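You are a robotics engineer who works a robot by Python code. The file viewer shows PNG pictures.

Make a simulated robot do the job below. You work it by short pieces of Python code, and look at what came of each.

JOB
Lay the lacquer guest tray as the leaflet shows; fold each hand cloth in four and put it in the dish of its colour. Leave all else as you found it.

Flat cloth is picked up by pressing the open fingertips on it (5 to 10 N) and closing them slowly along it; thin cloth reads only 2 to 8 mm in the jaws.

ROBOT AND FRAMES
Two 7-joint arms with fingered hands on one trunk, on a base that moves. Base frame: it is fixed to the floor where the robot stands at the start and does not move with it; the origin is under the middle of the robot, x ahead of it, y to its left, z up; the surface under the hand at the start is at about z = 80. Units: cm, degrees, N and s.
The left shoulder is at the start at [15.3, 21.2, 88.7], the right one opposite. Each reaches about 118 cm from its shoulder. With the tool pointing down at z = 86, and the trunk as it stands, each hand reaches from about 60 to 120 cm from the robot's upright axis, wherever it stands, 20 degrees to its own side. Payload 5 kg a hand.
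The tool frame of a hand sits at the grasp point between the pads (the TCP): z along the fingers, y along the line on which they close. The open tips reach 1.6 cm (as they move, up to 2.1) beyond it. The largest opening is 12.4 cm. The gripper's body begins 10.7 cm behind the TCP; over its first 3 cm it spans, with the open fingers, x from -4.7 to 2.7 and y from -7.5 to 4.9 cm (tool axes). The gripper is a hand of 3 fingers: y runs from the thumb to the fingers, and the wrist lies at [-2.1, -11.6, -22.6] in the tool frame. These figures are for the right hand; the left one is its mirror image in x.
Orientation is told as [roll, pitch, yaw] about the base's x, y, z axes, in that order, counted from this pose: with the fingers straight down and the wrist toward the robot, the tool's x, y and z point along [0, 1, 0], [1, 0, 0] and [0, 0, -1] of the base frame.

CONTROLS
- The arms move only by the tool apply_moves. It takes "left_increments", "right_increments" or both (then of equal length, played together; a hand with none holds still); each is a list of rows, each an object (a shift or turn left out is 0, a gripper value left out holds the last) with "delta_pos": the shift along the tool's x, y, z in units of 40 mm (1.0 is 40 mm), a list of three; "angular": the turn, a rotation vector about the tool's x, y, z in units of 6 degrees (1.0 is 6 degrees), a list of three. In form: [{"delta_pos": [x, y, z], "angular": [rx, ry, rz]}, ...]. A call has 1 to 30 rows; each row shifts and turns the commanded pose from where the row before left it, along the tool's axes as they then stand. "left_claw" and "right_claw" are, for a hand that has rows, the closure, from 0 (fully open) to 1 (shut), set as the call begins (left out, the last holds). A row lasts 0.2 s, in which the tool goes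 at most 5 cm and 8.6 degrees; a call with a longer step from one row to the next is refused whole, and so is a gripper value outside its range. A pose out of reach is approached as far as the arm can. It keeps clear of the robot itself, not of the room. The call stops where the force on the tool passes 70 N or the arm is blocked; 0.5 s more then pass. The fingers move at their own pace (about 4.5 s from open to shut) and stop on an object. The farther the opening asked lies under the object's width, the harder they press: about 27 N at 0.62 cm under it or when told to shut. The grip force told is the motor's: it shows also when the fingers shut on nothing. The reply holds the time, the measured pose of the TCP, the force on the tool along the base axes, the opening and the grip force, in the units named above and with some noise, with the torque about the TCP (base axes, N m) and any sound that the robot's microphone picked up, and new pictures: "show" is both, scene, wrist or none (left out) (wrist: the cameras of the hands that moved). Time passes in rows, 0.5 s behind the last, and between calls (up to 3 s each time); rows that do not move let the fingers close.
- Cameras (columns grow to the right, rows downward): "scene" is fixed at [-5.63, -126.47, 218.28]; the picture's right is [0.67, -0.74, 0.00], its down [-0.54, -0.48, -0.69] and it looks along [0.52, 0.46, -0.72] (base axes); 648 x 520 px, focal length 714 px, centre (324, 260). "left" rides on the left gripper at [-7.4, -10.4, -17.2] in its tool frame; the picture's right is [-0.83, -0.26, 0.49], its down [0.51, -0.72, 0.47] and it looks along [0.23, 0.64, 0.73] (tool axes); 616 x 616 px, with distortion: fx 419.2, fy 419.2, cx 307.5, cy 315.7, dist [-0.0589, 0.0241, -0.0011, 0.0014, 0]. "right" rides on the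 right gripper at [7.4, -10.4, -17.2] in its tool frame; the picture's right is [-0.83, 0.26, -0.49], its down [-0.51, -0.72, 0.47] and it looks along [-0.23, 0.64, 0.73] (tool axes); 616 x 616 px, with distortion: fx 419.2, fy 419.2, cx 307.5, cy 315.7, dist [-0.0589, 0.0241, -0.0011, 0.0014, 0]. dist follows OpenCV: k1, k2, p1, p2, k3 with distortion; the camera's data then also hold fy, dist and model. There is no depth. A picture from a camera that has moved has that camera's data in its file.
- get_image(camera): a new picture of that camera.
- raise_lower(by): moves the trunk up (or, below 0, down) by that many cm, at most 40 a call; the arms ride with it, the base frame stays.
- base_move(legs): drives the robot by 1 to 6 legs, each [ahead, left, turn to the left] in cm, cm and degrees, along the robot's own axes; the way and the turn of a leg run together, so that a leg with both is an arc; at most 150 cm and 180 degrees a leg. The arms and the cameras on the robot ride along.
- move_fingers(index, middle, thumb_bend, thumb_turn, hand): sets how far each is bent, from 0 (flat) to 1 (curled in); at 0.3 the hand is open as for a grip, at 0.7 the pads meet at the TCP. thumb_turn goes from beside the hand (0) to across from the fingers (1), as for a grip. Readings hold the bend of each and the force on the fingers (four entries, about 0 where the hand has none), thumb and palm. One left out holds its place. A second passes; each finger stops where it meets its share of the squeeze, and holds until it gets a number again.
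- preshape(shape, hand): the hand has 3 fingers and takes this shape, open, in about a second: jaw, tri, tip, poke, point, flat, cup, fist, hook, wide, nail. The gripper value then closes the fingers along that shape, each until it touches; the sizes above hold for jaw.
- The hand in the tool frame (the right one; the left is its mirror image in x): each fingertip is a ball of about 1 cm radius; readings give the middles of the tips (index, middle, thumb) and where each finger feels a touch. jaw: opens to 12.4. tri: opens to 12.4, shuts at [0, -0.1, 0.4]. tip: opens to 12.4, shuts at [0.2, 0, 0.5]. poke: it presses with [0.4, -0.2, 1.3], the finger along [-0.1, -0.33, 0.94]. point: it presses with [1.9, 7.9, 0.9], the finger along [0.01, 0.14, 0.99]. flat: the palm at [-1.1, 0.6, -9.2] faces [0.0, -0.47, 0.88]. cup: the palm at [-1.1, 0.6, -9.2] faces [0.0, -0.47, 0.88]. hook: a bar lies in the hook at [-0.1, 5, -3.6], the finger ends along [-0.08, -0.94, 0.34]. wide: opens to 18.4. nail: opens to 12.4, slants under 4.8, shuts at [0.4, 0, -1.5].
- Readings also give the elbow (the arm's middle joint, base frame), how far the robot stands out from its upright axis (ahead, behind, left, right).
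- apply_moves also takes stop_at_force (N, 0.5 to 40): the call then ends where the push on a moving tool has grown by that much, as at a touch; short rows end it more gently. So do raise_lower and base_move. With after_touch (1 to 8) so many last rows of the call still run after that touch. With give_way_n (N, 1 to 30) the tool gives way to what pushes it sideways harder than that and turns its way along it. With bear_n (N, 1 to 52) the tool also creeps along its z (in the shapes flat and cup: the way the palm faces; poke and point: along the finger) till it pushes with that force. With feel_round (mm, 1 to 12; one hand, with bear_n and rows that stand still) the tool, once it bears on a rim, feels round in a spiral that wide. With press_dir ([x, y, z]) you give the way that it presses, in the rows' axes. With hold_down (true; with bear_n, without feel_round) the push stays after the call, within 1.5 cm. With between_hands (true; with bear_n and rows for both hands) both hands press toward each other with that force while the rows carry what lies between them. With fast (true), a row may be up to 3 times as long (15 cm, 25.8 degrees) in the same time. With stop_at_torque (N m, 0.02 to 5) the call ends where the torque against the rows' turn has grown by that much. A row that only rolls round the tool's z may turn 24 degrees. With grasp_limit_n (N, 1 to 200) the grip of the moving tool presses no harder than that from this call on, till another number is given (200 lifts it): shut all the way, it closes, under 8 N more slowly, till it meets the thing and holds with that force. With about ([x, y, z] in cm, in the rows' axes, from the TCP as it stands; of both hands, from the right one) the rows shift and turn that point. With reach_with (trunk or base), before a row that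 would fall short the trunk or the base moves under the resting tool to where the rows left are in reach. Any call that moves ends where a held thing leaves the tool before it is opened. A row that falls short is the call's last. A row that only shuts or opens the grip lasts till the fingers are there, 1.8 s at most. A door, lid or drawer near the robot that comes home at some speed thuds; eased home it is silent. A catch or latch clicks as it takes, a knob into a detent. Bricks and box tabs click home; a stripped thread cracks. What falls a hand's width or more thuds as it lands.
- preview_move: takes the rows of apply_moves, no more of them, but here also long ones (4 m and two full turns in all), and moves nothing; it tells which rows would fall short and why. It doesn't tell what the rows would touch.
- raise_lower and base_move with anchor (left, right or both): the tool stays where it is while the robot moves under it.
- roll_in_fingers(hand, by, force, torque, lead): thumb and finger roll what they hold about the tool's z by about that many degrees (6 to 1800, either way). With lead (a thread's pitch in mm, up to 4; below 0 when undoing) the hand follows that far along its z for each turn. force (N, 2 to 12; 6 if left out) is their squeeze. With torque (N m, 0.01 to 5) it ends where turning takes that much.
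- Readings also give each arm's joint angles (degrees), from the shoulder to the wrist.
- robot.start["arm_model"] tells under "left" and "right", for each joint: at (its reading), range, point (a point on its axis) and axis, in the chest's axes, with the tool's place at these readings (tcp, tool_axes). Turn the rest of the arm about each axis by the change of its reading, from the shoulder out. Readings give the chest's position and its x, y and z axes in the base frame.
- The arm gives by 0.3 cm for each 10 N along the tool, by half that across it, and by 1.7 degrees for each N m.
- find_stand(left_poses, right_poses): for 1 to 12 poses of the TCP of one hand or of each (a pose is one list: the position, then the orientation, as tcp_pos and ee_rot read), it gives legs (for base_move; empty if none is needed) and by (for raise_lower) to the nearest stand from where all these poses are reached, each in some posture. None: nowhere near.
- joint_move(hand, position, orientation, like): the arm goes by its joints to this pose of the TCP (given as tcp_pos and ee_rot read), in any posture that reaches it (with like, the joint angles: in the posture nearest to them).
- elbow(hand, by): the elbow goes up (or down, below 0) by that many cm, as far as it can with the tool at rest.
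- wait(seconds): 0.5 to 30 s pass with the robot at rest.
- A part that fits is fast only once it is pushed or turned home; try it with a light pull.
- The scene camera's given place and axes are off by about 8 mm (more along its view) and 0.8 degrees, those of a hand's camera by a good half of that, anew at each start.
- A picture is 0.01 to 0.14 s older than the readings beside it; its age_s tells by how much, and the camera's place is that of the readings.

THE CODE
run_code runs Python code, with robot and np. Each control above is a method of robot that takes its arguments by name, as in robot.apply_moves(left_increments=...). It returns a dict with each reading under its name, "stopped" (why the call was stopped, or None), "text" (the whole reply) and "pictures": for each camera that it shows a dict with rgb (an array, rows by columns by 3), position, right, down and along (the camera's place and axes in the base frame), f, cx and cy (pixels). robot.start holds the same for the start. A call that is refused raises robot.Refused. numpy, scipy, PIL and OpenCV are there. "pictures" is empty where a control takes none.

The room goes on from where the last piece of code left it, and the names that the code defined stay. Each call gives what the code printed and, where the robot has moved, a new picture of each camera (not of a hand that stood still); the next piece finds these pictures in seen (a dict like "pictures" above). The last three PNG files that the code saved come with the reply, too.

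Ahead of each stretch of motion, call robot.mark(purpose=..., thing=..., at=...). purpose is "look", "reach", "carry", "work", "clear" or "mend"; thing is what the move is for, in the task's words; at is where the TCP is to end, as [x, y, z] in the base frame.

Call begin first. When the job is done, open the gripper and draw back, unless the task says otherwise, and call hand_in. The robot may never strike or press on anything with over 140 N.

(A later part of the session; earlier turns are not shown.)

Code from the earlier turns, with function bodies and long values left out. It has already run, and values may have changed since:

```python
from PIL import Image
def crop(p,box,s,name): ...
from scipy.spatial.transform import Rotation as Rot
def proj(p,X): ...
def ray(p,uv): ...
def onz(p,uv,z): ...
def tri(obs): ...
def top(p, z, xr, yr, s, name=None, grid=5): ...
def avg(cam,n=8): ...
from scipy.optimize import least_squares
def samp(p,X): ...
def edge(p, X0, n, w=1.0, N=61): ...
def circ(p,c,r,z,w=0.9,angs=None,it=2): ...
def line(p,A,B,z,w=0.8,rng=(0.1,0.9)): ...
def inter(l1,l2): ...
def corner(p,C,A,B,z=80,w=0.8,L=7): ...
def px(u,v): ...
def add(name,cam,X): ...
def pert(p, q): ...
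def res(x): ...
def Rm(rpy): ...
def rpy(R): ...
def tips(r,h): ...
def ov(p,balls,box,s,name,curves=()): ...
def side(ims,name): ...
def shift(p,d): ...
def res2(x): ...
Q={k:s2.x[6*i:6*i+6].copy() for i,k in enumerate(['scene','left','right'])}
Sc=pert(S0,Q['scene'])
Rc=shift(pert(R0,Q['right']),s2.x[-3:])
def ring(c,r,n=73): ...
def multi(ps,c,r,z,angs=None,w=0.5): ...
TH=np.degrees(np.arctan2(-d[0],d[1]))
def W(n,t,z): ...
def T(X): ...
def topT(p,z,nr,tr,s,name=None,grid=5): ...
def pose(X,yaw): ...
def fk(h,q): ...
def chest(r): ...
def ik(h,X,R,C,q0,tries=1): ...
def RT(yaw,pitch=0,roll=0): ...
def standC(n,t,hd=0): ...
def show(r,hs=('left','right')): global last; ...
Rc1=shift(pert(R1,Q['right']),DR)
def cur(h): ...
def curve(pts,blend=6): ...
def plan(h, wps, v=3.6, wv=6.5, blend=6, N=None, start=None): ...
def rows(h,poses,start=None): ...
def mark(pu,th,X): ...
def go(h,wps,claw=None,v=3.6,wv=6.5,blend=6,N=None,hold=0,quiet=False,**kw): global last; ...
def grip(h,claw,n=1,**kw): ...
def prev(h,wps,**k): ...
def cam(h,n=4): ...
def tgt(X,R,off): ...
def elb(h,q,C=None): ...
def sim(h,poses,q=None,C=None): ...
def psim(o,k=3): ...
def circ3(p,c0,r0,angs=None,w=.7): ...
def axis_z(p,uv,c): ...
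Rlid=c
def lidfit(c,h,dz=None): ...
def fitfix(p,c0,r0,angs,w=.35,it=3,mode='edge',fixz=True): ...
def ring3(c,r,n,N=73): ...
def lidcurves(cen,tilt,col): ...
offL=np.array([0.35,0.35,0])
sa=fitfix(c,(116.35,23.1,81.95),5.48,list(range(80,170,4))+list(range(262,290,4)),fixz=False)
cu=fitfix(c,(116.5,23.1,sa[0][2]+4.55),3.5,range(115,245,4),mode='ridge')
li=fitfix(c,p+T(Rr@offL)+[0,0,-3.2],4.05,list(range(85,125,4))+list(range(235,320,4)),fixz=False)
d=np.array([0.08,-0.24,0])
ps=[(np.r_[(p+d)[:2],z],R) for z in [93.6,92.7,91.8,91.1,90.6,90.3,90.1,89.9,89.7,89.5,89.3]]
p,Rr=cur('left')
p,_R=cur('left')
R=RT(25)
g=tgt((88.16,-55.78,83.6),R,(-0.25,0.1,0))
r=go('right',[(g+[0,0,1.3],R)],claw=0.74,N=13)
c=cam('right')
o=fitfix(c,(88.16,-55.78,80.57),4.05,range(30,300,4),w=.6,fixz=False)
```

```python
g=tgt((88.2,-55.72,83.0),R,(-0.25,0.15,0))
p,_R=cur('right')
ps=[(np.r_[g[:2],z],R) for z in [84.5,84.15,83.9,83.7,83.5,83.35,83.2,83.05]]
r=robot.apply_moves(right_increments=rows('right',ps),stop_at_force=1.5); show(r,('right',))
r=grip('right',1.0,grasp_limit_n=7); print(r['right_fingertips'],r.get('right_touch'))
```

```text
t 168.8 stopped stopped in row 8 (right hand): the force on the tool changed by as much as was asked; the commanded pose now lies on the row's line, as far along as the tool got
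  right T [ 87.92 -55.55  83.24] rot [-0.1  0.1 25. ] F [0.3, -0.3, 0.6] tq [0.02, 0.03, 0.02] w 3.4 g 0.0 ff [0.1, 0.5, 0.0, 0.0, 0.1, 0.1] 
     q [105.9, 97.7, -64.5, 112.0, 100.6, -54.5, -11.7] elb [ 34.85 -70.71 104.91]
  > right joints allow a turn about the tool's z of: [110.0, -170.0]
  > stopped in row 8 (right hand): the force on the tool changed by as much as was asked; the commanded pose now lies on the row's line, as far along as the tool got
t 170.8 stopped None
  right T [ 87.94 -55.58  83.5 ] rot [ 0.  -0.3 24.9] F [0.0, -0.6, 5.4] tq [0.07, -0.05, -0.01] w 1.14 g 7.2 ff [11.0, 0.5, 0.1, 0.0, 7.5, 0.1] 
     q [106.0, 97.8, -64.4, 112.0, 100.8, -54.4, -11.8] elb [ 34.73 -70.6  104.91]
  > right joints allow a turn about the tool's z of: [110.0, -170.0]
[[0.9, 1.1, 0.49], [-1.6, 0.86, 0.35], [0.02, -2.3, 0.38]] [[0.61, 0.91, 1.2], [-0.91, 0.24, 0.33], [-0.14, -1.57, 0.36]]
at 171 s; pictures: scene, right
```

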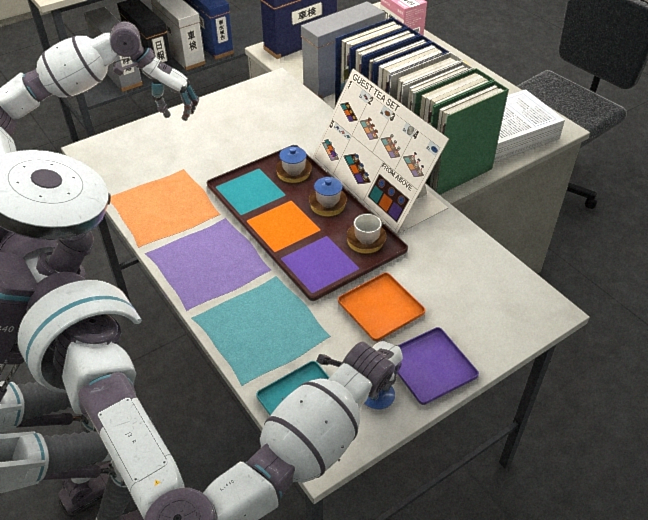

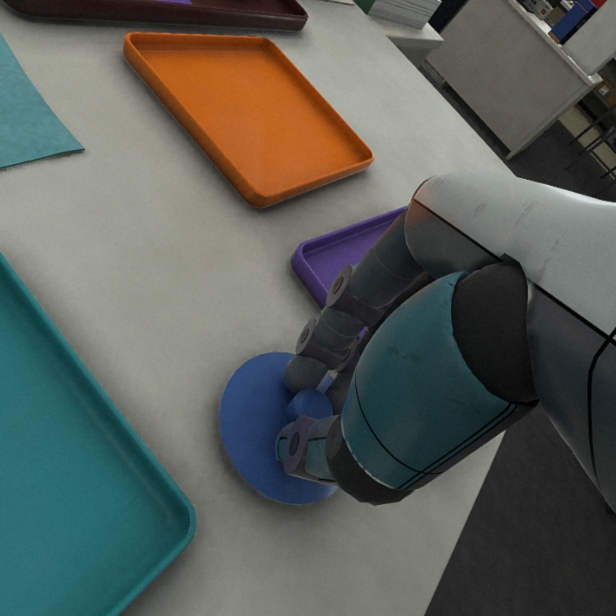

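```python
p,_R=cur('right'); R=RT(35); offL=np.array([-0.25,0.0,0])
g=tgt((116.5,-14.0,89.8),R,offL)
mark('carry','lid',g)
r=go('right',[(p+[0,0,9],None),(g+[-2,-1.5,5.5],R),(g+[0,0,4.4],R)],v=3.2,blend=5)
c=cam('right'); print(r['right_fingertips'],r.get('right_touch')); p,Rr=cur('right')
mir=lambda a:[-x for x in a]
sa=fitfix(c,(116.35,-14.05,82.3),5.48,mir(list(range(80,170,4))+list(range(262,290,4))),fixz=False); print('saucer',sa)
cu=fitfix(c,(116.5,-14.0,sa[0][2]+4.55),3.5,range(115,245,4),mode='ridge'); print('cup',cu)
li=fitfix(c,p+T(Rr@offL)+[0,0,-2.9],4.05,mir(list(range(85,125,4))+list(range(235,320,4))),fixz=False); print('lid',li,Rr.T@W(*(li[0]-p)))
ov(c,[],(136,300,376,560),4,'a.png',curves=[(ring(W(*cu[0]),3.5),'lime'),(ring(W(*sa[0]),5.48),'red')]+lidcurves(li[0],(0,0),'yellow'))
```

```text
t 175.7 stopped None
  right T [116.33 -13.77  93.8 ] rot [-0.2  0.2 35.2] F [0.1, -0.1, -0.5] tq [0.02, 0.0, 0.02] w 1.12 g 7.2 ff [6.8, 1.0, 0.1, 0.1, 7.4, 0.0] 
     q [123.5, 37.1, -62.8, 85.0, 76.1, -76.7, 9.8] elb [ 77.   -48.86  99.6 ]
  > right joints allow a turn about the tool's z of: [170.0, -100.0]
[[0.9, 1.1, 0.49], [-1.6, 0.86, 0.35], [0.02, -2.3, 0.38]] [[0.58, 0.69, 0.7], [-0.91, 0.24, 0.3], [-0.12, -1.64, 0.49]]
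saucer (array([116.27, -14.26,  82.56]), np.float64(0.016102569013355605))
cup (array([116.46, -14.26,  87.11]), np.float64(0.01154743374809275))
lid (array([116.54, -14.  ,  90.99]), np.float64(0.00903736769847363)) [-0.3   0.04  2.81]
at 176 s; pictures: scene, right, a.png
```

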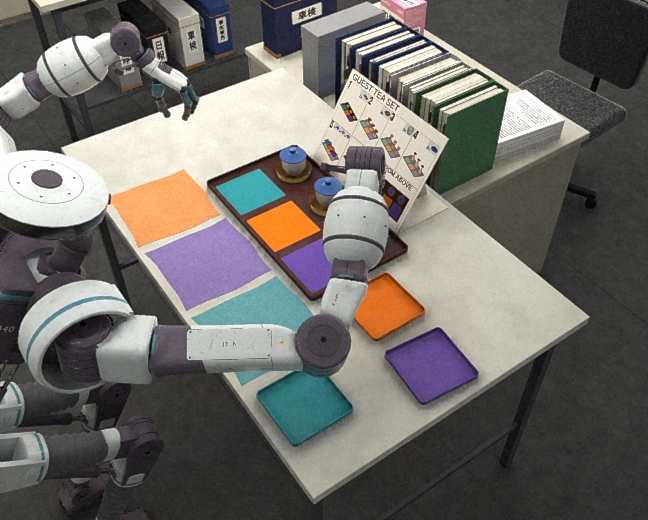

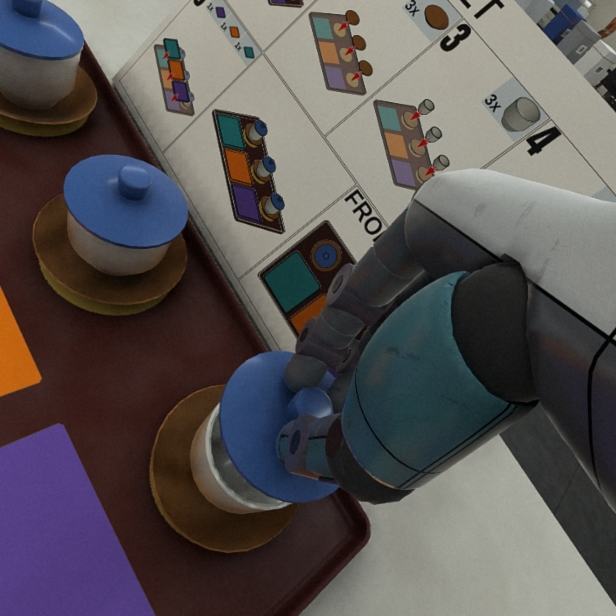

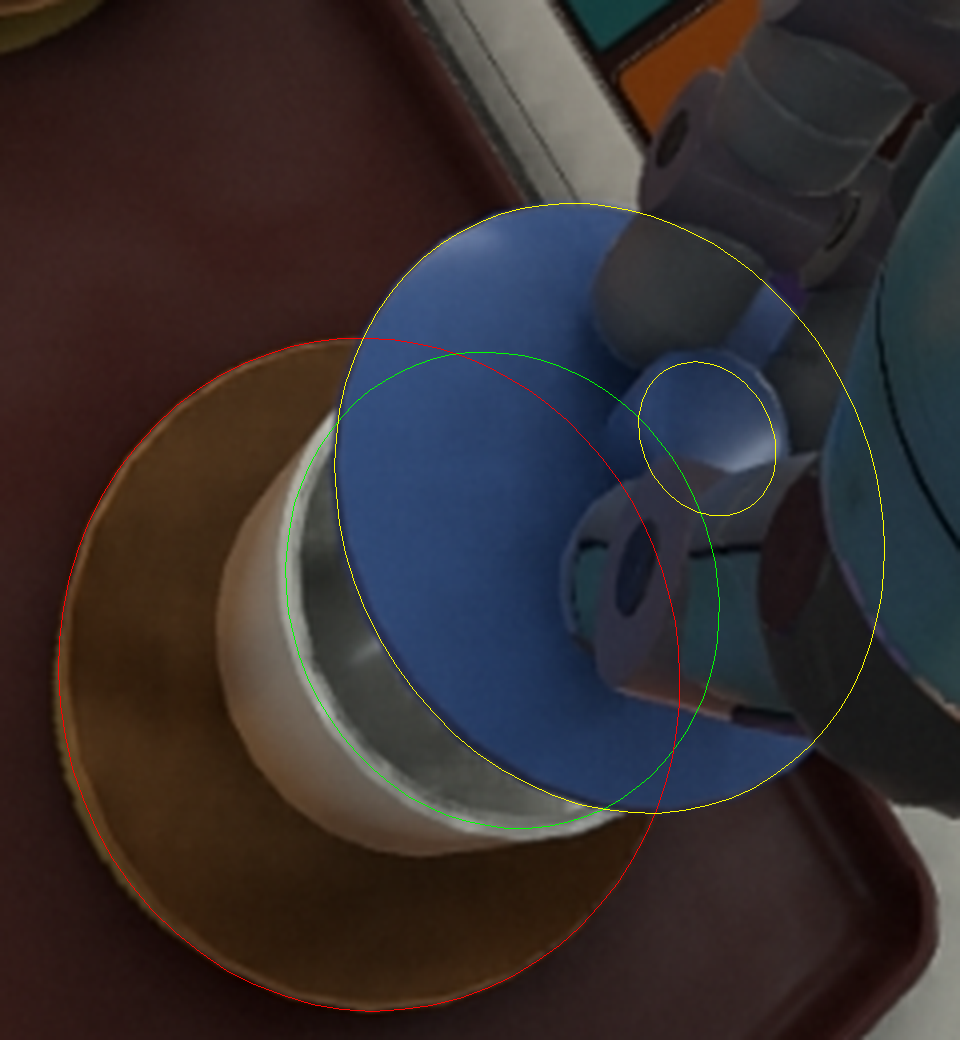

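```python
p,Rr=cur('right'); d=np.array([0.02,-0.28,0])
ps=[(np.r_[(p+d)[:2],z],R) for z in [93.3,92.5,91.7,91.1,90.6,90.3,90.1,89.9,89.7,89.5,89.3]]
r=robot.apply_moves(right_increments=rows('right',ps),stop_at_force=2); show(r,('right',)); print(r['right_fingertips'],r.get('right_touch'))
c=cam('right'); p,Rr=cur('right')
print('lid',fitfix(c,p+T(Rr@offL)+[0,0,-2.85],4.05,mir(list(range(85,125,4))+list(range(235,320,4))),fixz=False))
print('saucer',fitfix(c,(116.3,-14.25,82.4),5.48,mir(list(range(80,170,4))+list(range(262,290,4))),fixz=False))
```

```text
t 178.6 stopped stopped in row 10 (right hand): the force on the tool changed by as much as was asked; the commanded pose now lies on the row's line, as far along as the tool got
  right T [116.34 -13.98  89.83] rot [ 0.  -0.3 34.7] F [0.2, -0.2, 0.4] tq [0.03, -0.01, 0.02] w 1.03 g 6.8 ff [8.4, 2.2, 0.0, 0.0, 7.4, 0.0] 
     q [120.0, 38.2, -62.8, 86.7, 74.1, -73.9, 10.5] elb [ 76.36 -49.53  97.3 ]
  > right joints allow a turn about the tool's z of: [170.0, -100.0]
  > stopped in row 10 (right hand): the force on the tool changed by as much as was asked; the commanded pose now lies on the row's line, as far along as the tool got
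[[0.9, 1.1, 0.49], [-1.6, 0.78, 0.41], [0.1, -2.15, 0.39]] [[0.62, 0.74, 0.75], [-0.88, 0.35, 0.31], [-0.14, -1.45, 0.36]]
lid (array([116.58, -14.19,  87.07]), np.float64(0.008278911666086852))
saucer (array([116.31, -14.22,  82.49]), np.float64(0.012051607385260787))
at 179 s; pictures: scene, right
```

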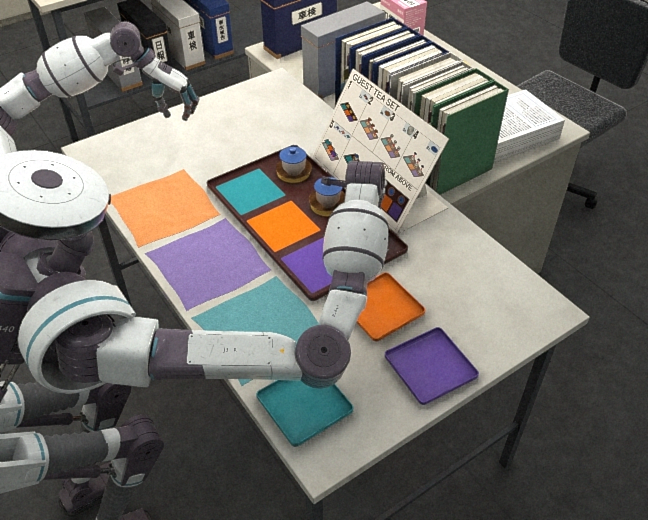

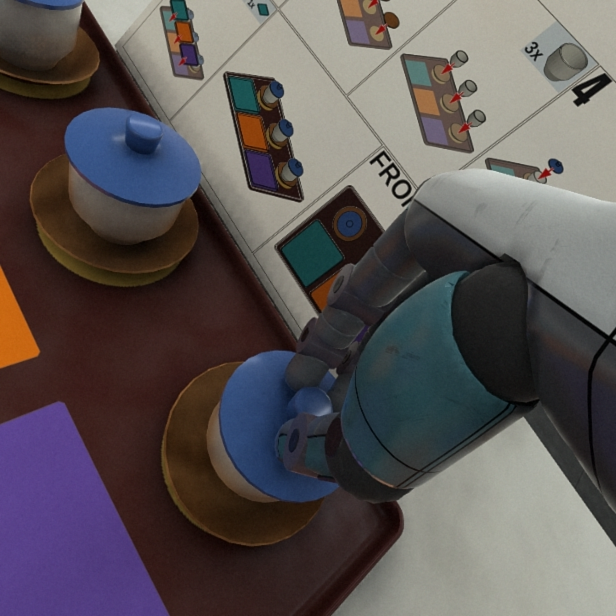

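```python
def sqfit(p,cen,ang,half,z,sides=(0,1,2,3),w=.5,rng=(0.15,0.85)):
    # outer top edges of a square; sides: 0 far,1 left,2 near,3 right. returns offsets and angles
    out={}
    for k in sides:
        a=np.radians(ang+90*k); n=np.array([np.cos(a),np.sin(a)]); d=np.array([-n[1],n[0]])
        A=np.array(cen[:2])+half*n-half*d;B=A+2*half*d
        try: P0,D=line(p,W(*A,0),W(*B,0),z,w,rng)
        except Exception as e: continue
        P0=T(P0);D=T(D); m=P0+D*half
        out[k]=(round(float((m[:2]-np.array(cen[:2]))@n),2),round(float((np.degrees(np.arctan2(D[1],D[0]))-90*k-90+180)%360-180),1))
    return out
ims=[Image.fromarray(topT(p_,z_,(92,118),(-66,-24),17)) for p_,z_ in((Rc1,81.1),(Rlid,81.35))]; side(ims,'a.png')
crop(Rlid,(100,60,360,260),5,'b.png')
for z in(80.9,81.2,81.5):
    print(z,'R1',sqfit(Rc1,(105.1,-35.0),0,8.25,z,(0,3)),'S',sqfit(Sc,(105.1,-35.0),0,8.25,z),'R0',sqfit(Rc,(105.1,-35.0),0,8.25,z,(0,1)))
```

```text
80.9 R1 {0: (8.16, -0.2), 3: (8.2, -0.0)} S {0: (8.09, -0.4), 1: (8.09, -0.1), 2: (8.27, 0.0), 3: (8.19, -0.1)} R0 {0: (8.27, -0.5), 1: (8.02, -0.0)}
81.2 R1 {0: (7.91, -0.3), 3: (8.28, -0.2)} S {0: (7.92, -0.5), 1: (7.91, -0.1), 2: (8.41, -0.0), 3: (8.36, -0.2)} R0 {0: (7.92, -0.2), 1: (7.94, -0.0)}
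81.5 R1 {0: (7.84, 0.1), 3: (8.37, -0.1)} S {0: (7.85, -0.0), 1: (7.83, -0.0), 2: (8.56, 0.2), 3: (8.53, -0.2)} R0 {0: (7.87, 0.3), 1: (7.87, 0.1)}
at 179 s; pictures: a.png, b.png
```

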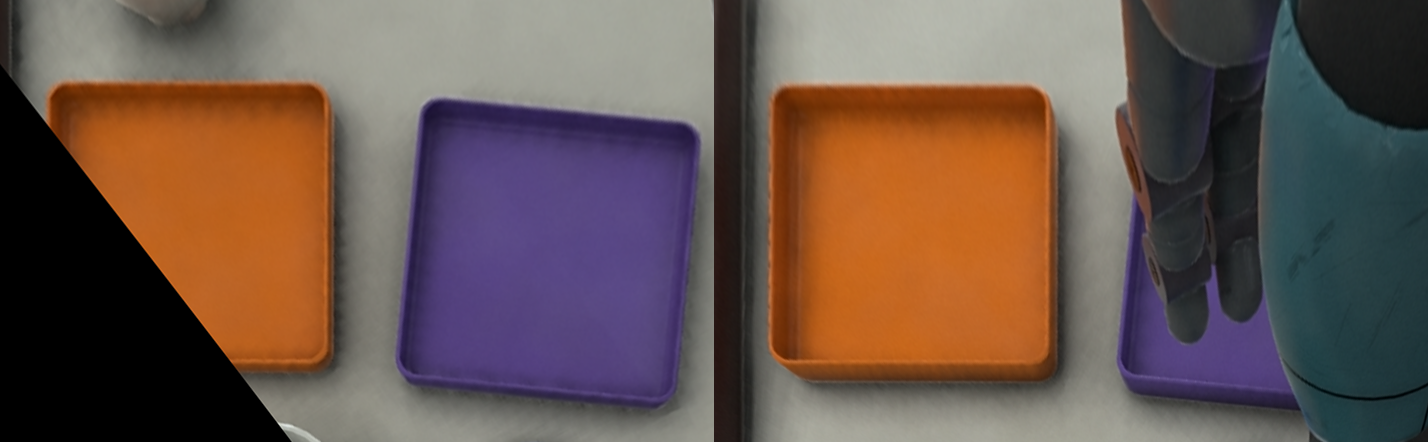

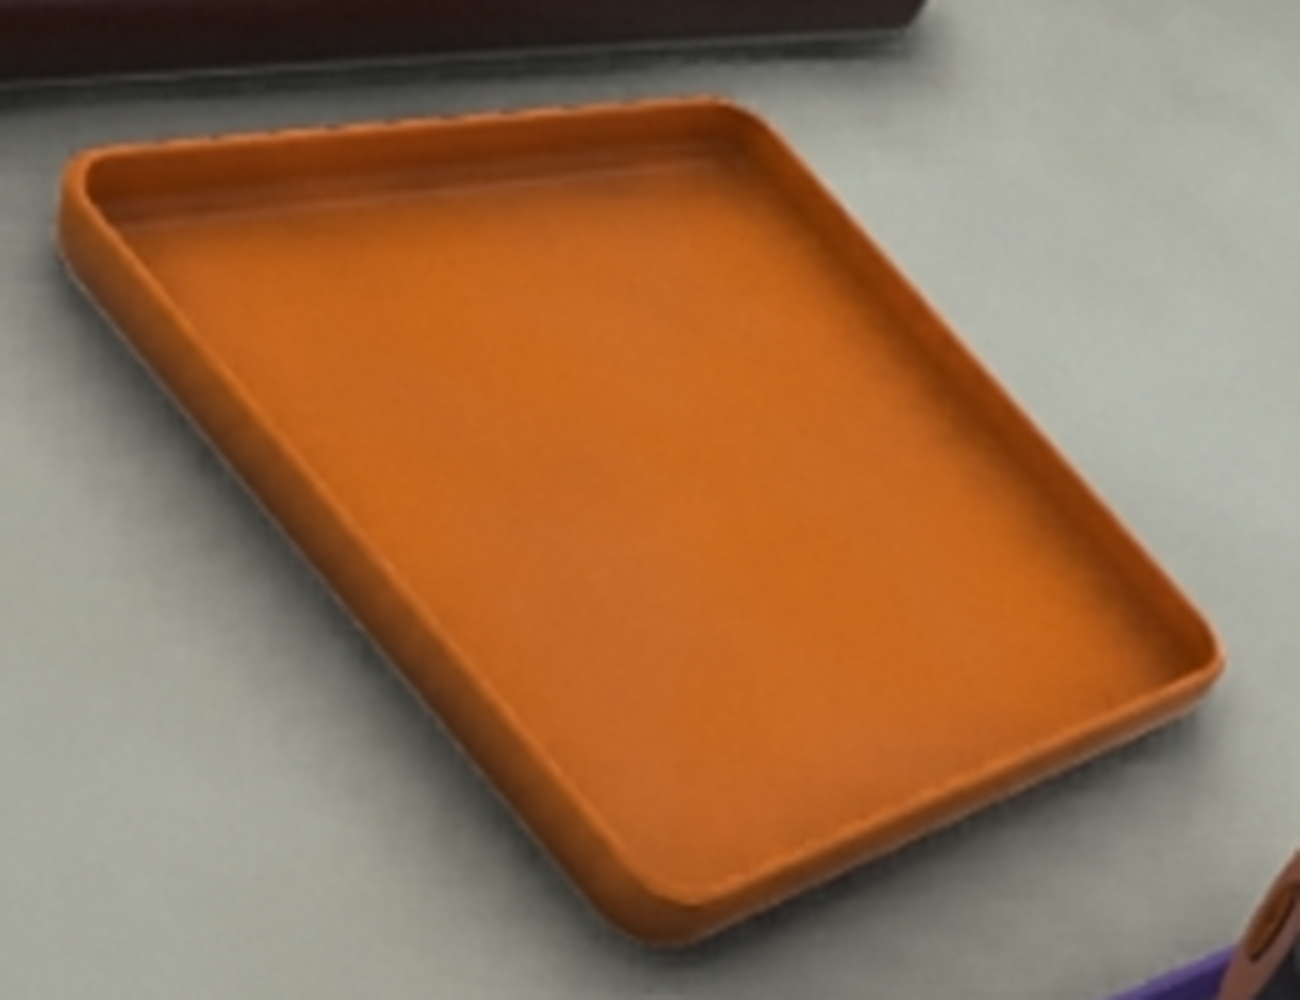

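```python
S2=pert(avg('scene'),Q['scene'])
DI={}
for nm,cen,ang,p_ in [('teal',(73.0,-47.3),0,S2),('orange',(104.95,-35.1),0,Sc),('purple',(103.1,-56.2),-5,Sc)]:
    o=sqfit(p_,cen,ang,8.15,81.05,w=.7); print(nm,o)
mark('clear','lid',(116.3,-14,96))
r=grip('right',0.72)
p,_R=cur('right'); R=RT(0,pitch=-1.0)
print(T(R@np.array([0,7.2,0])))
wp=[(p+[0,0,6.5],None),((76,-46,94),R),((73,-47.4,87),R)]
psim(sim('right',plan('right',wp,blend=5)),4)
psim(sim('right',plan('right',[((73,-47.4,82),R),((73,-47.4,86),R),((100.8,23,86),R),((100.8,23,82.5),R)],start=(np.array(wp[-1][0]),R))),5)
```

```text
teal {0: (8.24, 0.6), 1: (8.03, 3.8), 2: (8.36, -0.2), 3: (8.66, 0.0)}
orange {0: (8.13, -0.6), 1: (8.08, -0.1), 2: (8.19, -0.1), 3: (8.18, -0.1)}
purple {0: (8.5, -5.6), 1: (8.18, -5.6), 2: (8.37, -5.5), 3: (8.2, -5.8)}
t 180.2 stopped None
  right T [116.35 -13.98  89.81] rot [ 0.  -0.3 34.7] F [0.2, 0.0, -0.1] tq [-0.01, 0.01, 0.01] w 3.59 g 0.1 ff [0.0, 0.0, 0.1, 0.0, 0.0, 0.1] 
     q [120.1, 38.2, -62.9, 86.7, 74.1, -74.0, 10.5] elb [ 76.36 -49.53  97.3 ]
  > right joints allow a turn about the tool's z of: [170.0, -100.0]
[7.2  0.   0.13]
   [116.35 -13.98  90.97] [121.  38. -63.  86.  75. -75.  11.] 0.01 [ 76.5  -49.42  97.83]
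   [108.74 -20.02  95.87] [122.  48. -60. 100.  76. -80.  20.] 0.0 [ 71.26 -56.1   99.64]
   [ 97.8  -28.7   95.25] [119.  65. -57. 117.  77. -81.  31.] 0.0 [ 60.12 -64.67  99.92]
   [ 86.87 -37.38  94.62] [116.  84. -54. 130.  81. -78.  37.] 0.0 [ 45.02 -70.06 102.43]
   [ 76.11 -45.71  92.59] [115. 108. -58. 139.  86. -68.  37.] 0.0 [ 26.3  -69.37 106.78]
   [ 73.  -47.4  87. ] [114. 115. -66. 142.  81. -58.  34.] 0.07 [ 20.61 -67.54 108.17]
   [ 73.   -47.4   85.85] [107. 117. -64. 142.  81. -53.  35.] 0.2 [ 20.54 -67.12 110.59]
   [ 77.54 -35.9   86.  ] [ 88.  96. -38. 142.  77. -70.  52.] 2.35 [ 37.03 -70.6  106.04]
   [ 83.89 -19.82  86.  ] [  92.   51.  -36.  142.   55. -111.   64.] 0.79 [ 64.21 -58.38  85.22]
   [90.24 -3.74 86.  ] [ 108.   32.  -57.  130.   47. -113.   75.] 0.01 [ 76.83 -45.3   88.18]
   [96.59 12.35 86.  ] [ 113.   13.  -65.  110.   41. -111.   76.] 0.0 [ 82.76 -30.27  90.45]
   [100.8  23.   82.5] [ 114.    2.  -70.   94.   36. -104.   75.] 0.01 [ 83.38 -20.75  90.69]
   [100.8  23.   82.5] [ 114.    2.  -70.   94.   36. -104.   75.] 0.01 [ 83.38 -20.75  90.69]
at 180 s; pictures: scene, right
```

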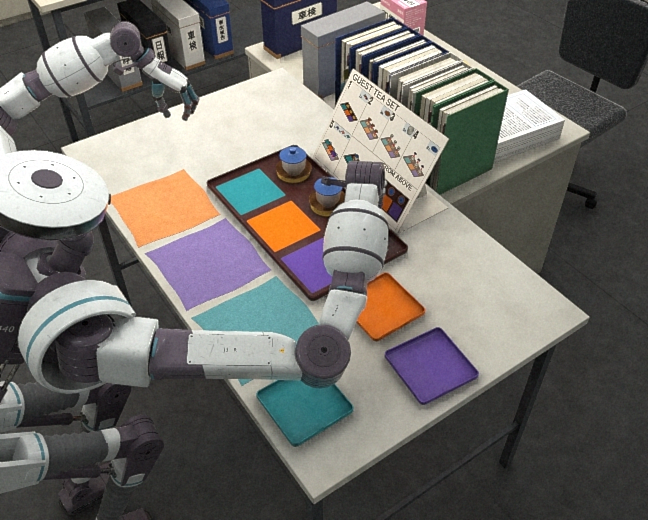

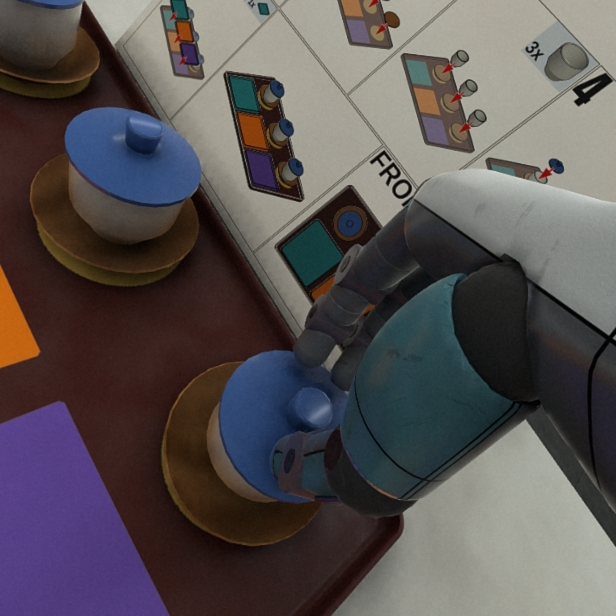

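```python
def RX(R,deg): return R@Rot.from_euler('x',deg,degrees=True).as_matrix()
R=RX(RT(90),-1.0); print(T(R@np.array([0,7.2,0])))
wp=[(p+[0,0,6.5],None),((76,-46,94),R),((73,-47.6,87),R)]
ps=plan('right',wp,blend=5)+plan('right',[((73,-47.6,82),R)],start=(np.array(wp[-1][0]),R))+plan('right',[((73,-47.6,86),R),((100.8,23,86),R),((100.8,23,82.5),R)],start=(np.array((73,-47.6,82.)),R))
psim(sim('right',ps),4)
print(robot.preview_move(right_increments=rows('right',ps[1::2]))['text'])
```

```text
[0.   7.2  0.13]
   [116.35 -13.98  90.97] [121.  38. -63.  86.  75. -75.  11.] 0.01 [ 76.5  -49.42  97.83]
   [108.73 -20.03  95.87] [121.  47. -58.  95.  85. -79.   1.] 0.0 [ 71.6  -55.69  98.93]
   [ 97.78 -28.72  95.25] [115.  62. -52. 106. 101. -80. -16.] 0.0 [ 61.73 -63.59  98.06]
   [ 86.83 -37.4   94.62] [108.  78. -47. 111. 119. -83. -38.] 0.0 [ 49.98 -68.87  99.78]
   [ 76.09 -45.76  92.57] [102.  95. -48. 115. 133. -87. -65.] 0.0 [ 37.07 -70.69 104.85]
   [ 73.   -47.6   86.17] [ 99. 102. -56. 118. 134. -79. -75.] 0.01 [ 32.15 -70.24 107.45]
   [ 73.   -47.59  83.16] [ 97. 102. -58. 119. 133. -76. -77.] 0.02 [ 32.16 -70.24 107.47]
   [ 77.33 -36.61  86.  ] [ 99.  89. -51. 123. 126. -76. -57.] 0.0 [ 41.47 -70.54 102.22]
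   [ 82.45 -23.59  86.  ] [104.  70. -52. 124. 114. -76. -38.] 0.0 [ 55.49 -66.54  95.83]
   [ 87.58 -10.58  86.  ] [109.  51. -57. 119. 103. -76. -25.] 0.0 [ 68.09 -58.01  92.93]
   [92.7   2.44 86.  ] [114.  35. -62. 108.  96. -75. -20.] 0.0 [ 77.15 -47.    92.67]
   [97.83 15.46 86.  ] [117.  19. -66.  93.  91. -74. -19.] 0.0 [ 82.59 -34.61  93.89]
   [100.8  23.   82.5] [117.  10. -69.  82.  89. -71. -22.] 0.01 [ 83.76 -27.16  93.18]
   [100.8  23.   82.5] [117.  10. -69.  82.  89. -71. -22.] 0.01 [ 83.76 -27.16  93.18]
every row is in reach
right fingertips at the last pose, as now bent (base frame): [[103.0, -0.3, 83.0], [105.4, -1.0, 83.0], [102.5, -5.9, 83.1]]
at 180 s; pictures: scene
```

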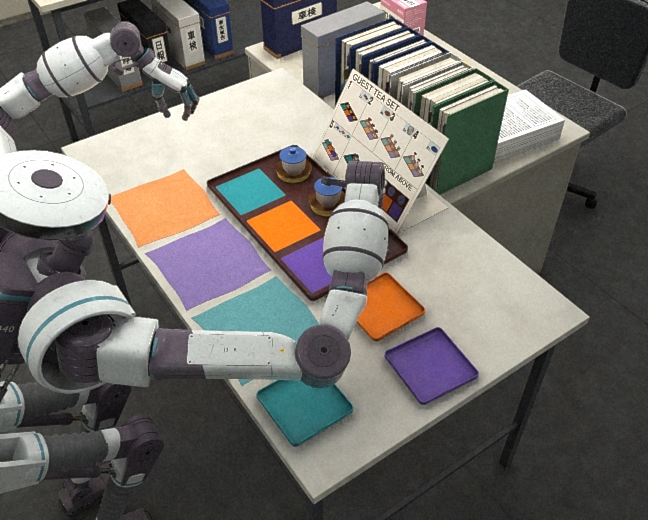

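```python
mark('reach','teal dish',(73,-47.6,82))
r=go('right',wp,blend=5,claw=0.12)
c=cam('right'); print(r['right_fingertips'])
_=topT(c,81.35,(61,85),(-59,-35),36,'a.png',grid=2)
for z in (81.2,81.5): print(z,sqfit(c,(73,-47.7),0,8.15,z,w=.6))
```

```text
t 184.5 stopped None
  right T [ 73.05 -47.65  87.18] rot [ 0.3 -1.1 90. ] F [0.3, -0.1, 0.0] tq [0.01, 0.04, 0.02] w 10.91 g 0.1 ff [0.0, 0.0, 0.1, 0.1, 0.0, 0.0] 
     q [99.8, 101.6, -55.3, 117.7, 134.2, -80.8, -73.7] elb [ 32.37 -70.3  107.2 ]
  > right joints allow a turn about the tool's z of: [100.0, -50.0]
[[0.78, 6.35, 0.54], [-1.67, 6.39, 0.46], [-0.03, -6.52, 0.45]]
81.2 {0: (8.16, -0.4), 1: (8.29, -0.2), 2: (8.5, 0.2), 3: (8.43, -0.0)}
81.5 {0: (8.03, -1.3), 1: (8.04, -0.2), 2: (8.48, 0.1), 3: (8.45, 0.1)}
at 185 s; pictures: scene, right, a.png
```

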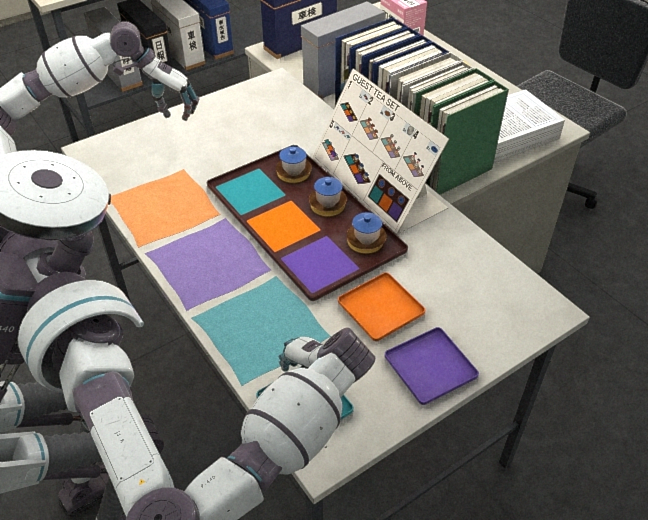

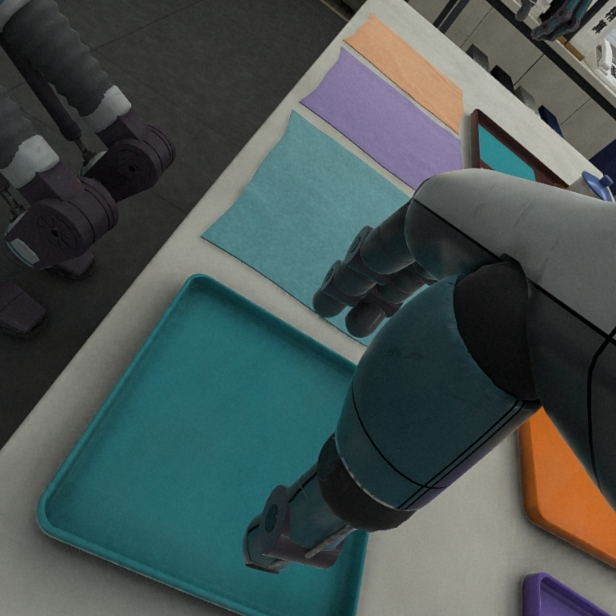

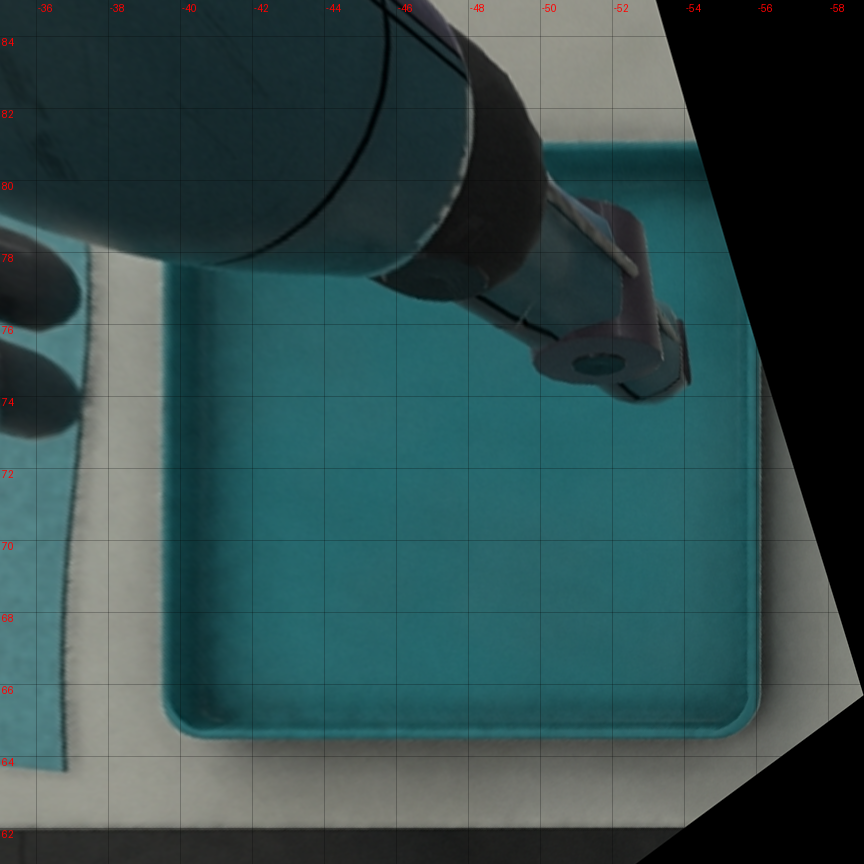

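```python
def descend(h,xy,R,z_fast,z_end,f=2,step=0.2,vf=1.2):
    p,_=cur(h); ps=[]
    n=max(1,int(np.ceil((p[2]-z_fast)/0.5)))
    for i in range(1,n+1):
        s_=min(1,i/max(1,n*0.6)); ps.append((np.r_[p[:2]+(np.array(xy)-p[:2])*s_,p[2]+(z_fast-p[2])*i/n],R))
    ps+=[(np.r_[xy,z],R) for z in np.arange(z_fast-step,z_end-1e-6,-step)]
    r=robot.apply_moves(**{h+'_increments':rows(h,ps)},stop_at_force=f); show(r,(h,)); return r
r=go('right',[((72.42,-47.97,83.6),R)],v=1.4,quiet=True)
r=descend('right',(72.42,-47.97),R,82.7,81.3)
print(r['right_fingertips'],r.get('right_touch'))
assert r['stopped'] and cur('right')[0][2]<82.4
r=grip('right',0.0,grasp_limit_n=200); print(r['right_fingertips'],r.get('right_touch'),r['right_bend'])
```

```text
t 187.7 stopped stopped in row 7 (right hand): the force on the tool changed by as much as was asked; the commanded pose now lies on the row's line, as far along as the tool got
  right T [ 72.41 -47.92  82.08] rot [-0.1 -0.8 90. ] F [0.2, 0.0, 0.6] tq [-0.04, 0.04, 0.01] w 10.91 g 0.0 ff [0.1, 0.3, 0.1, 0.0, 0.5, 0.0] 
     q [96.8, 103.1, -59.7, 119.1, 132.4, -75.1, -78.5] elb [ 31.61 -70.09 107.91]
  > right joints allow a turn about the tool's z of: [70.0, -70.0]
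  > stopped in row 7 (right hand): the force on the tool changed by as much as was asked; the commanded pose now lies on the row's line, as far along as the tool got
[[0.78, 6.35, 0.54], [-1.63, 6.52, 0.55], [-0.03, -6.52, 0.45]] [None, None, [0.02, -6.56, 1.32]]
t 193.3 stopped None
  right T [ 72.44 -47.91  82.21] rot [-0.1 -1.3 89.9] F [0.3, -0.9, 3.1] tq [0.28, -0.05, 0.01] w 11.65 g 0.0 ff [10.2, 14.7, 0.0, 0.0, 24.3, 0.1] 
     q [96.9, 103.2, -59.8, 118.9, 133.0, -75.0, -78.8] elb [ 31.5  -70.11 107.9 ]
  > right joints allow a turn about the tool's z of: [70.0, -70.0]
[[0.99, 7.12, 0.4], [-1.6, 7.13, 0.43], [0.17, -6.8, 0.33]] [[0.44, 7.97, 0.94], [-1.57, 7.96, 0.69], [0.5, -7.92, 0.23]] [0.31, 0.3, 0.33, 0.98]
at 193 s; pictures: scene, right
```

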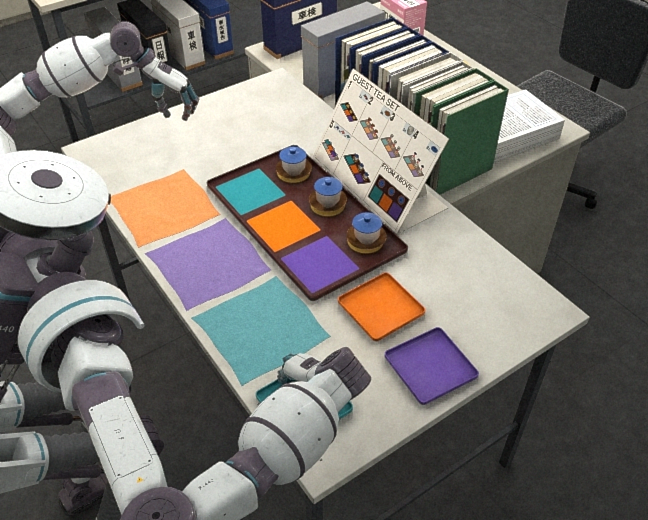

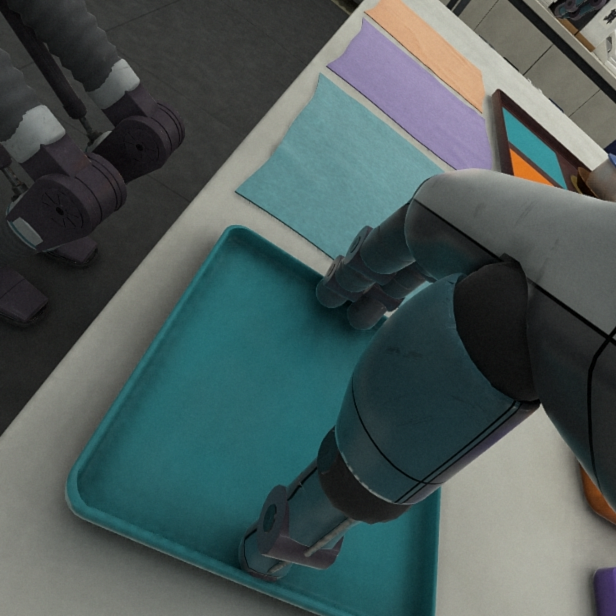

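```python
c0=cam('right')
p,_R=cur('right')
mark('carry','teal dish',(100.6,22.6,82.6))
r=go('right',[(p+[0,0,1.5],R)],v=0.6); print(r['right_fingertips'],r.get('right_touch'))
c=cam('right')
side([ov(c0,[],(40,200,460,616),1.6,None),ov(c,[],(40,200,460,616),1.6,None)],'a.png')
p,_R=cur('right')
print(sqfit(c0,(72.6,-47.9),0,8.2,81.7,w=.6)); print(sqfit(c,(72.6,-47.9),0,8.2,81.7+p[2]-82.21,w=.6))
```

```text
t 197.2 stopped None
  right T [ 72.42 -47.87  83.53] rot [-0.1 -1.  89.9] F [0.4, 0.0, -0.6] tq [-0.01, 0.06, 0.02] w 11.74 g 0.1 ff [0.0, 23.7, 0.0, 0.1, 24.0, 0.0] 
     q [97.3, 103.2, -58.3, 118.9, 133.2, -76.4, -77.5] elb [ 31.5  -70.11 107.9 ]
  > right joints allow a turn about the tool's z of: [80.0, -60.0]
[[0.85, 6.67, 0.46], [-1.6, 7.13, 0.43], [0.05, -6.96, 0.32]] [None, [-1.32, 7.97, 0.75], [0.46, -7.91, 0.35]]
{0: (8.25, 0.9), 1: (8.17, 0.9), 2: (8.06, 1.1), 3: (8.15, 1.2)}
{0: (8.07, 0.7), 1: (8.37, 0.3), 2: (8.01, 1.0), 3: (8.07, 0.6)}
at 197 s; pictures: scene, right, a.png
```

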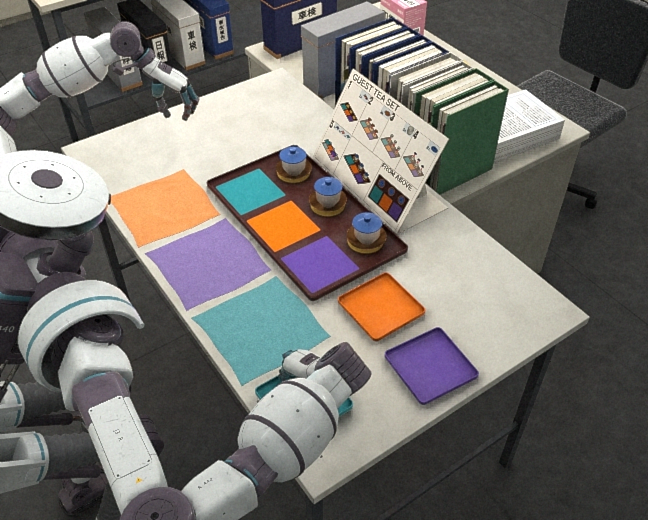

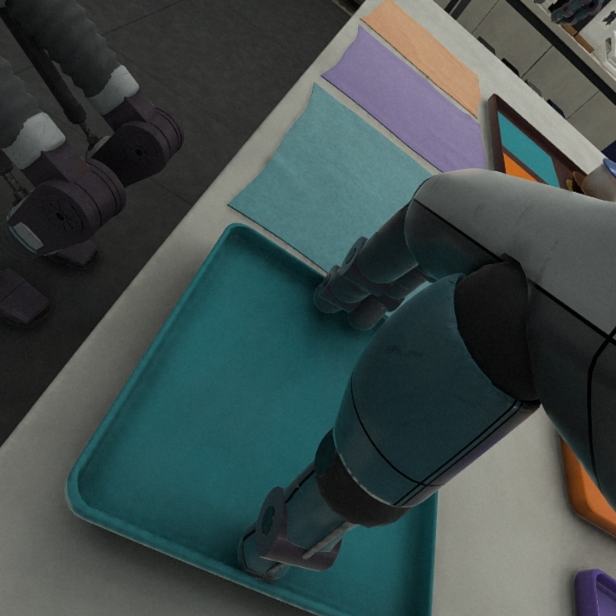

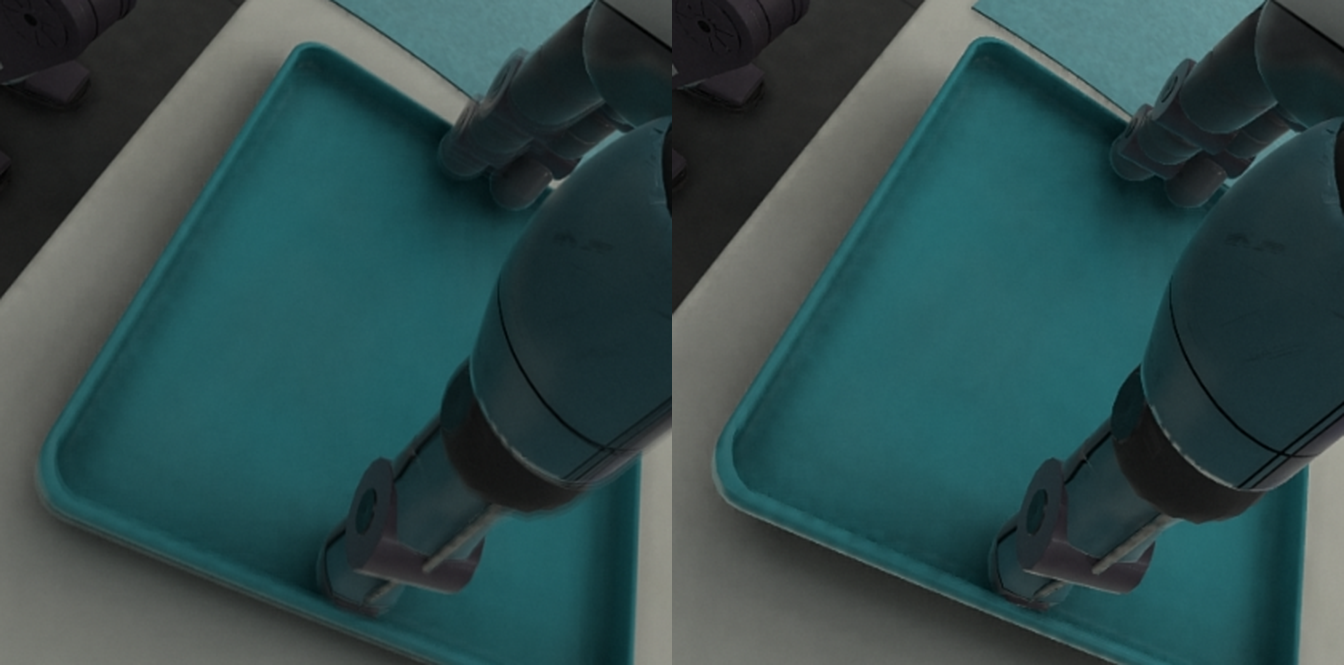

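```python
for i in range(5):
    r=robot.wait(seconds=0.5); last=r
    print(r['time'],r['right_finger forces'],r['right_fingertips'],r['right_contact_force'],r['right_width'])
c=cam('right',1); p,_R=cur('right'); print(sqfit(c,(72.6,-47.9),0,8.2,81.7+p[2]-82.21,w=.6))
```

```text
197.7 [0.0, 23.7, 0.0, 0.1, 23.7, 0.1] [[0.78, 6.65, 0.47], [-1.6, 7.13, 0.43], [-0.04, -6.89, 0.27]] [0.3, 0.0, -0.7] 11.74
198.3 [0.0, 23.9, 0.1, 0.1, 24.0, 0.0] [[0.78, 6.65, 0.47], [-1.48, 7.11, 0.52], [-0.04, -6.89, 0.27]] [0.3, -0.1, -0.7] 11.76
198.9 [0.0, 23.7, 0.0, 0.0, 24.0, 0.0] [[0.78, 6.65, 0.47], [-1.48, 7.11, 0.52], [0.14, -6.79, 0.39]] [0.3, 0.0, -0.6] 11.88
199.4 [0.0, 23.1, 0.0, 0.0, 23.4, 0.0] [[0.78, 6.65, 0.47], [-1.59, 7.17, 0.45], [0.11, -6.68, 0.44]] [0.3, -0.1, -0.6] 11.86
199.9 [0.0, 22.6, 0.0, 0.1, 23.0, 0.1] [[0.78, 6.65, 0.47], [-1.62, 7.27, 0.49], [0.11, -6.68, 0.44]] [0.2, 0.0, -0.6] 11.88
{0: (7.88, 0.2), 1: (8.51, -1.7), 2: (8.04, 1.0), 3: (7.87, 0.4)}
at 200 s; pictures: scene
```

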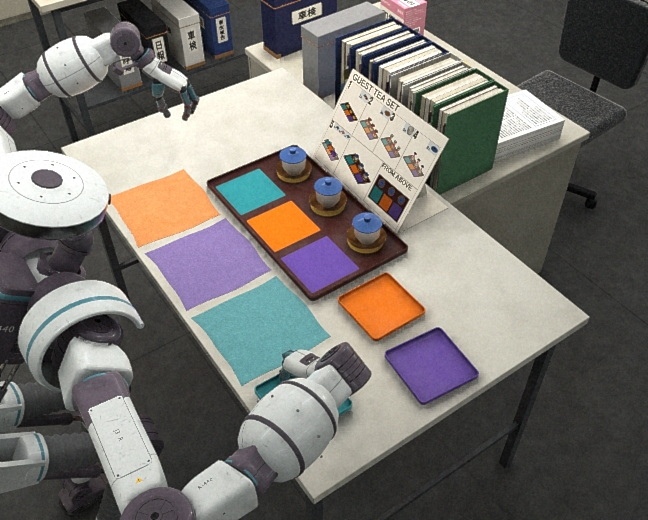

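```python
print(r['right_bend'],r.get('right_touch'))
HALF=8.17
def dishpose(p,cen,ang=0,tilt=(0,0),sides=(0,1,2,3),w=.45,it=3,free=True,rng=(-6.3,6.3),half=None):
    half=half or HALF
    q=np.array([*cen,ang,*tilt],float)
    def frame(q):
        Rz=Rot.from_euler('z',TH+q[3],degrees=True); Rt=Rot.from_rotvec(np.radians(W(-q[5],q[4],0)))
        return W(*q[:3]),(Rt*Rz).as_matrix()
    for _ in range(it):
        C,M=frame(q); U=[];K=[]
        for k in sides:
            a=np.radians(90*k); n=M@[np.cos(a),np.sin(a),0]; d=M@[-np.sin(a),np.cos(a),0]
            for s_ in np.linspace(*rng,28):
                e=edge(p,C+half*n+s_*d,n,w)
                if e is not None: U.append(proj(p,e)[0]);K.append(k)
        D=ray(p,np.array(U));K=np.array(K)
        def f(x):
            C,M=frame(x); t=((C-p['position'])@M[:,2])/(D@M[:,2]); L=(p['position']+D*t[:,None]-C)@M
            return np.r_[L[:,0]*np.cos(K*np.pi/2)+L[:,1]*np.sin(K*np.pi/2)-half,(x[4:6]-tilt)*(0.002 if free else 10)]
        s=least_squares(f,q,loss='cauchy',f_scale=.04); q=s.x
    C,M=frame(q); out=np.array([C+M@[a*half,b*half,0] for a,b in[(1,1),(-1,1),(-1,-1),(1,-1),(1,1)]])
    out=np.concatenate([np.linspace(out[i],out[i+1],12) for i in range(4)])
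    return q,np.median(np.abs(s.fun)),out
q,e,out=dishpose(c,(72.5,-47.8,83.0),1); print(q,e)
q0_,e,out0=dishpose(c0,(72.5,-47.8,81.7),1); print(q0_,e)
side([ov(c0,[],(40,200,460,616),1.6,None,curves=[(out0,'red')]),ov(c,[],(40,200,460,616),1.6,None,curves=[(out,'red')])],'a.png')
crop(pert(avg('scene',1),Q['scene']),(230,330,380,460),6,'b.png')
```

```text
[0.32, 0.29, 0.33, 0.98] [None, [-1.21, 8.23, 0.69], [0.65, -7.75, 0.51]]
[ 72.74 -47.59  83.1    0.93   3.67  -1.16] 0.014417469050142628
[ 72.72 -47.89  81.7    1.23   0.45   0.09] 0.0181720966854666
at 200 s; pictures: a.png, b.png
```

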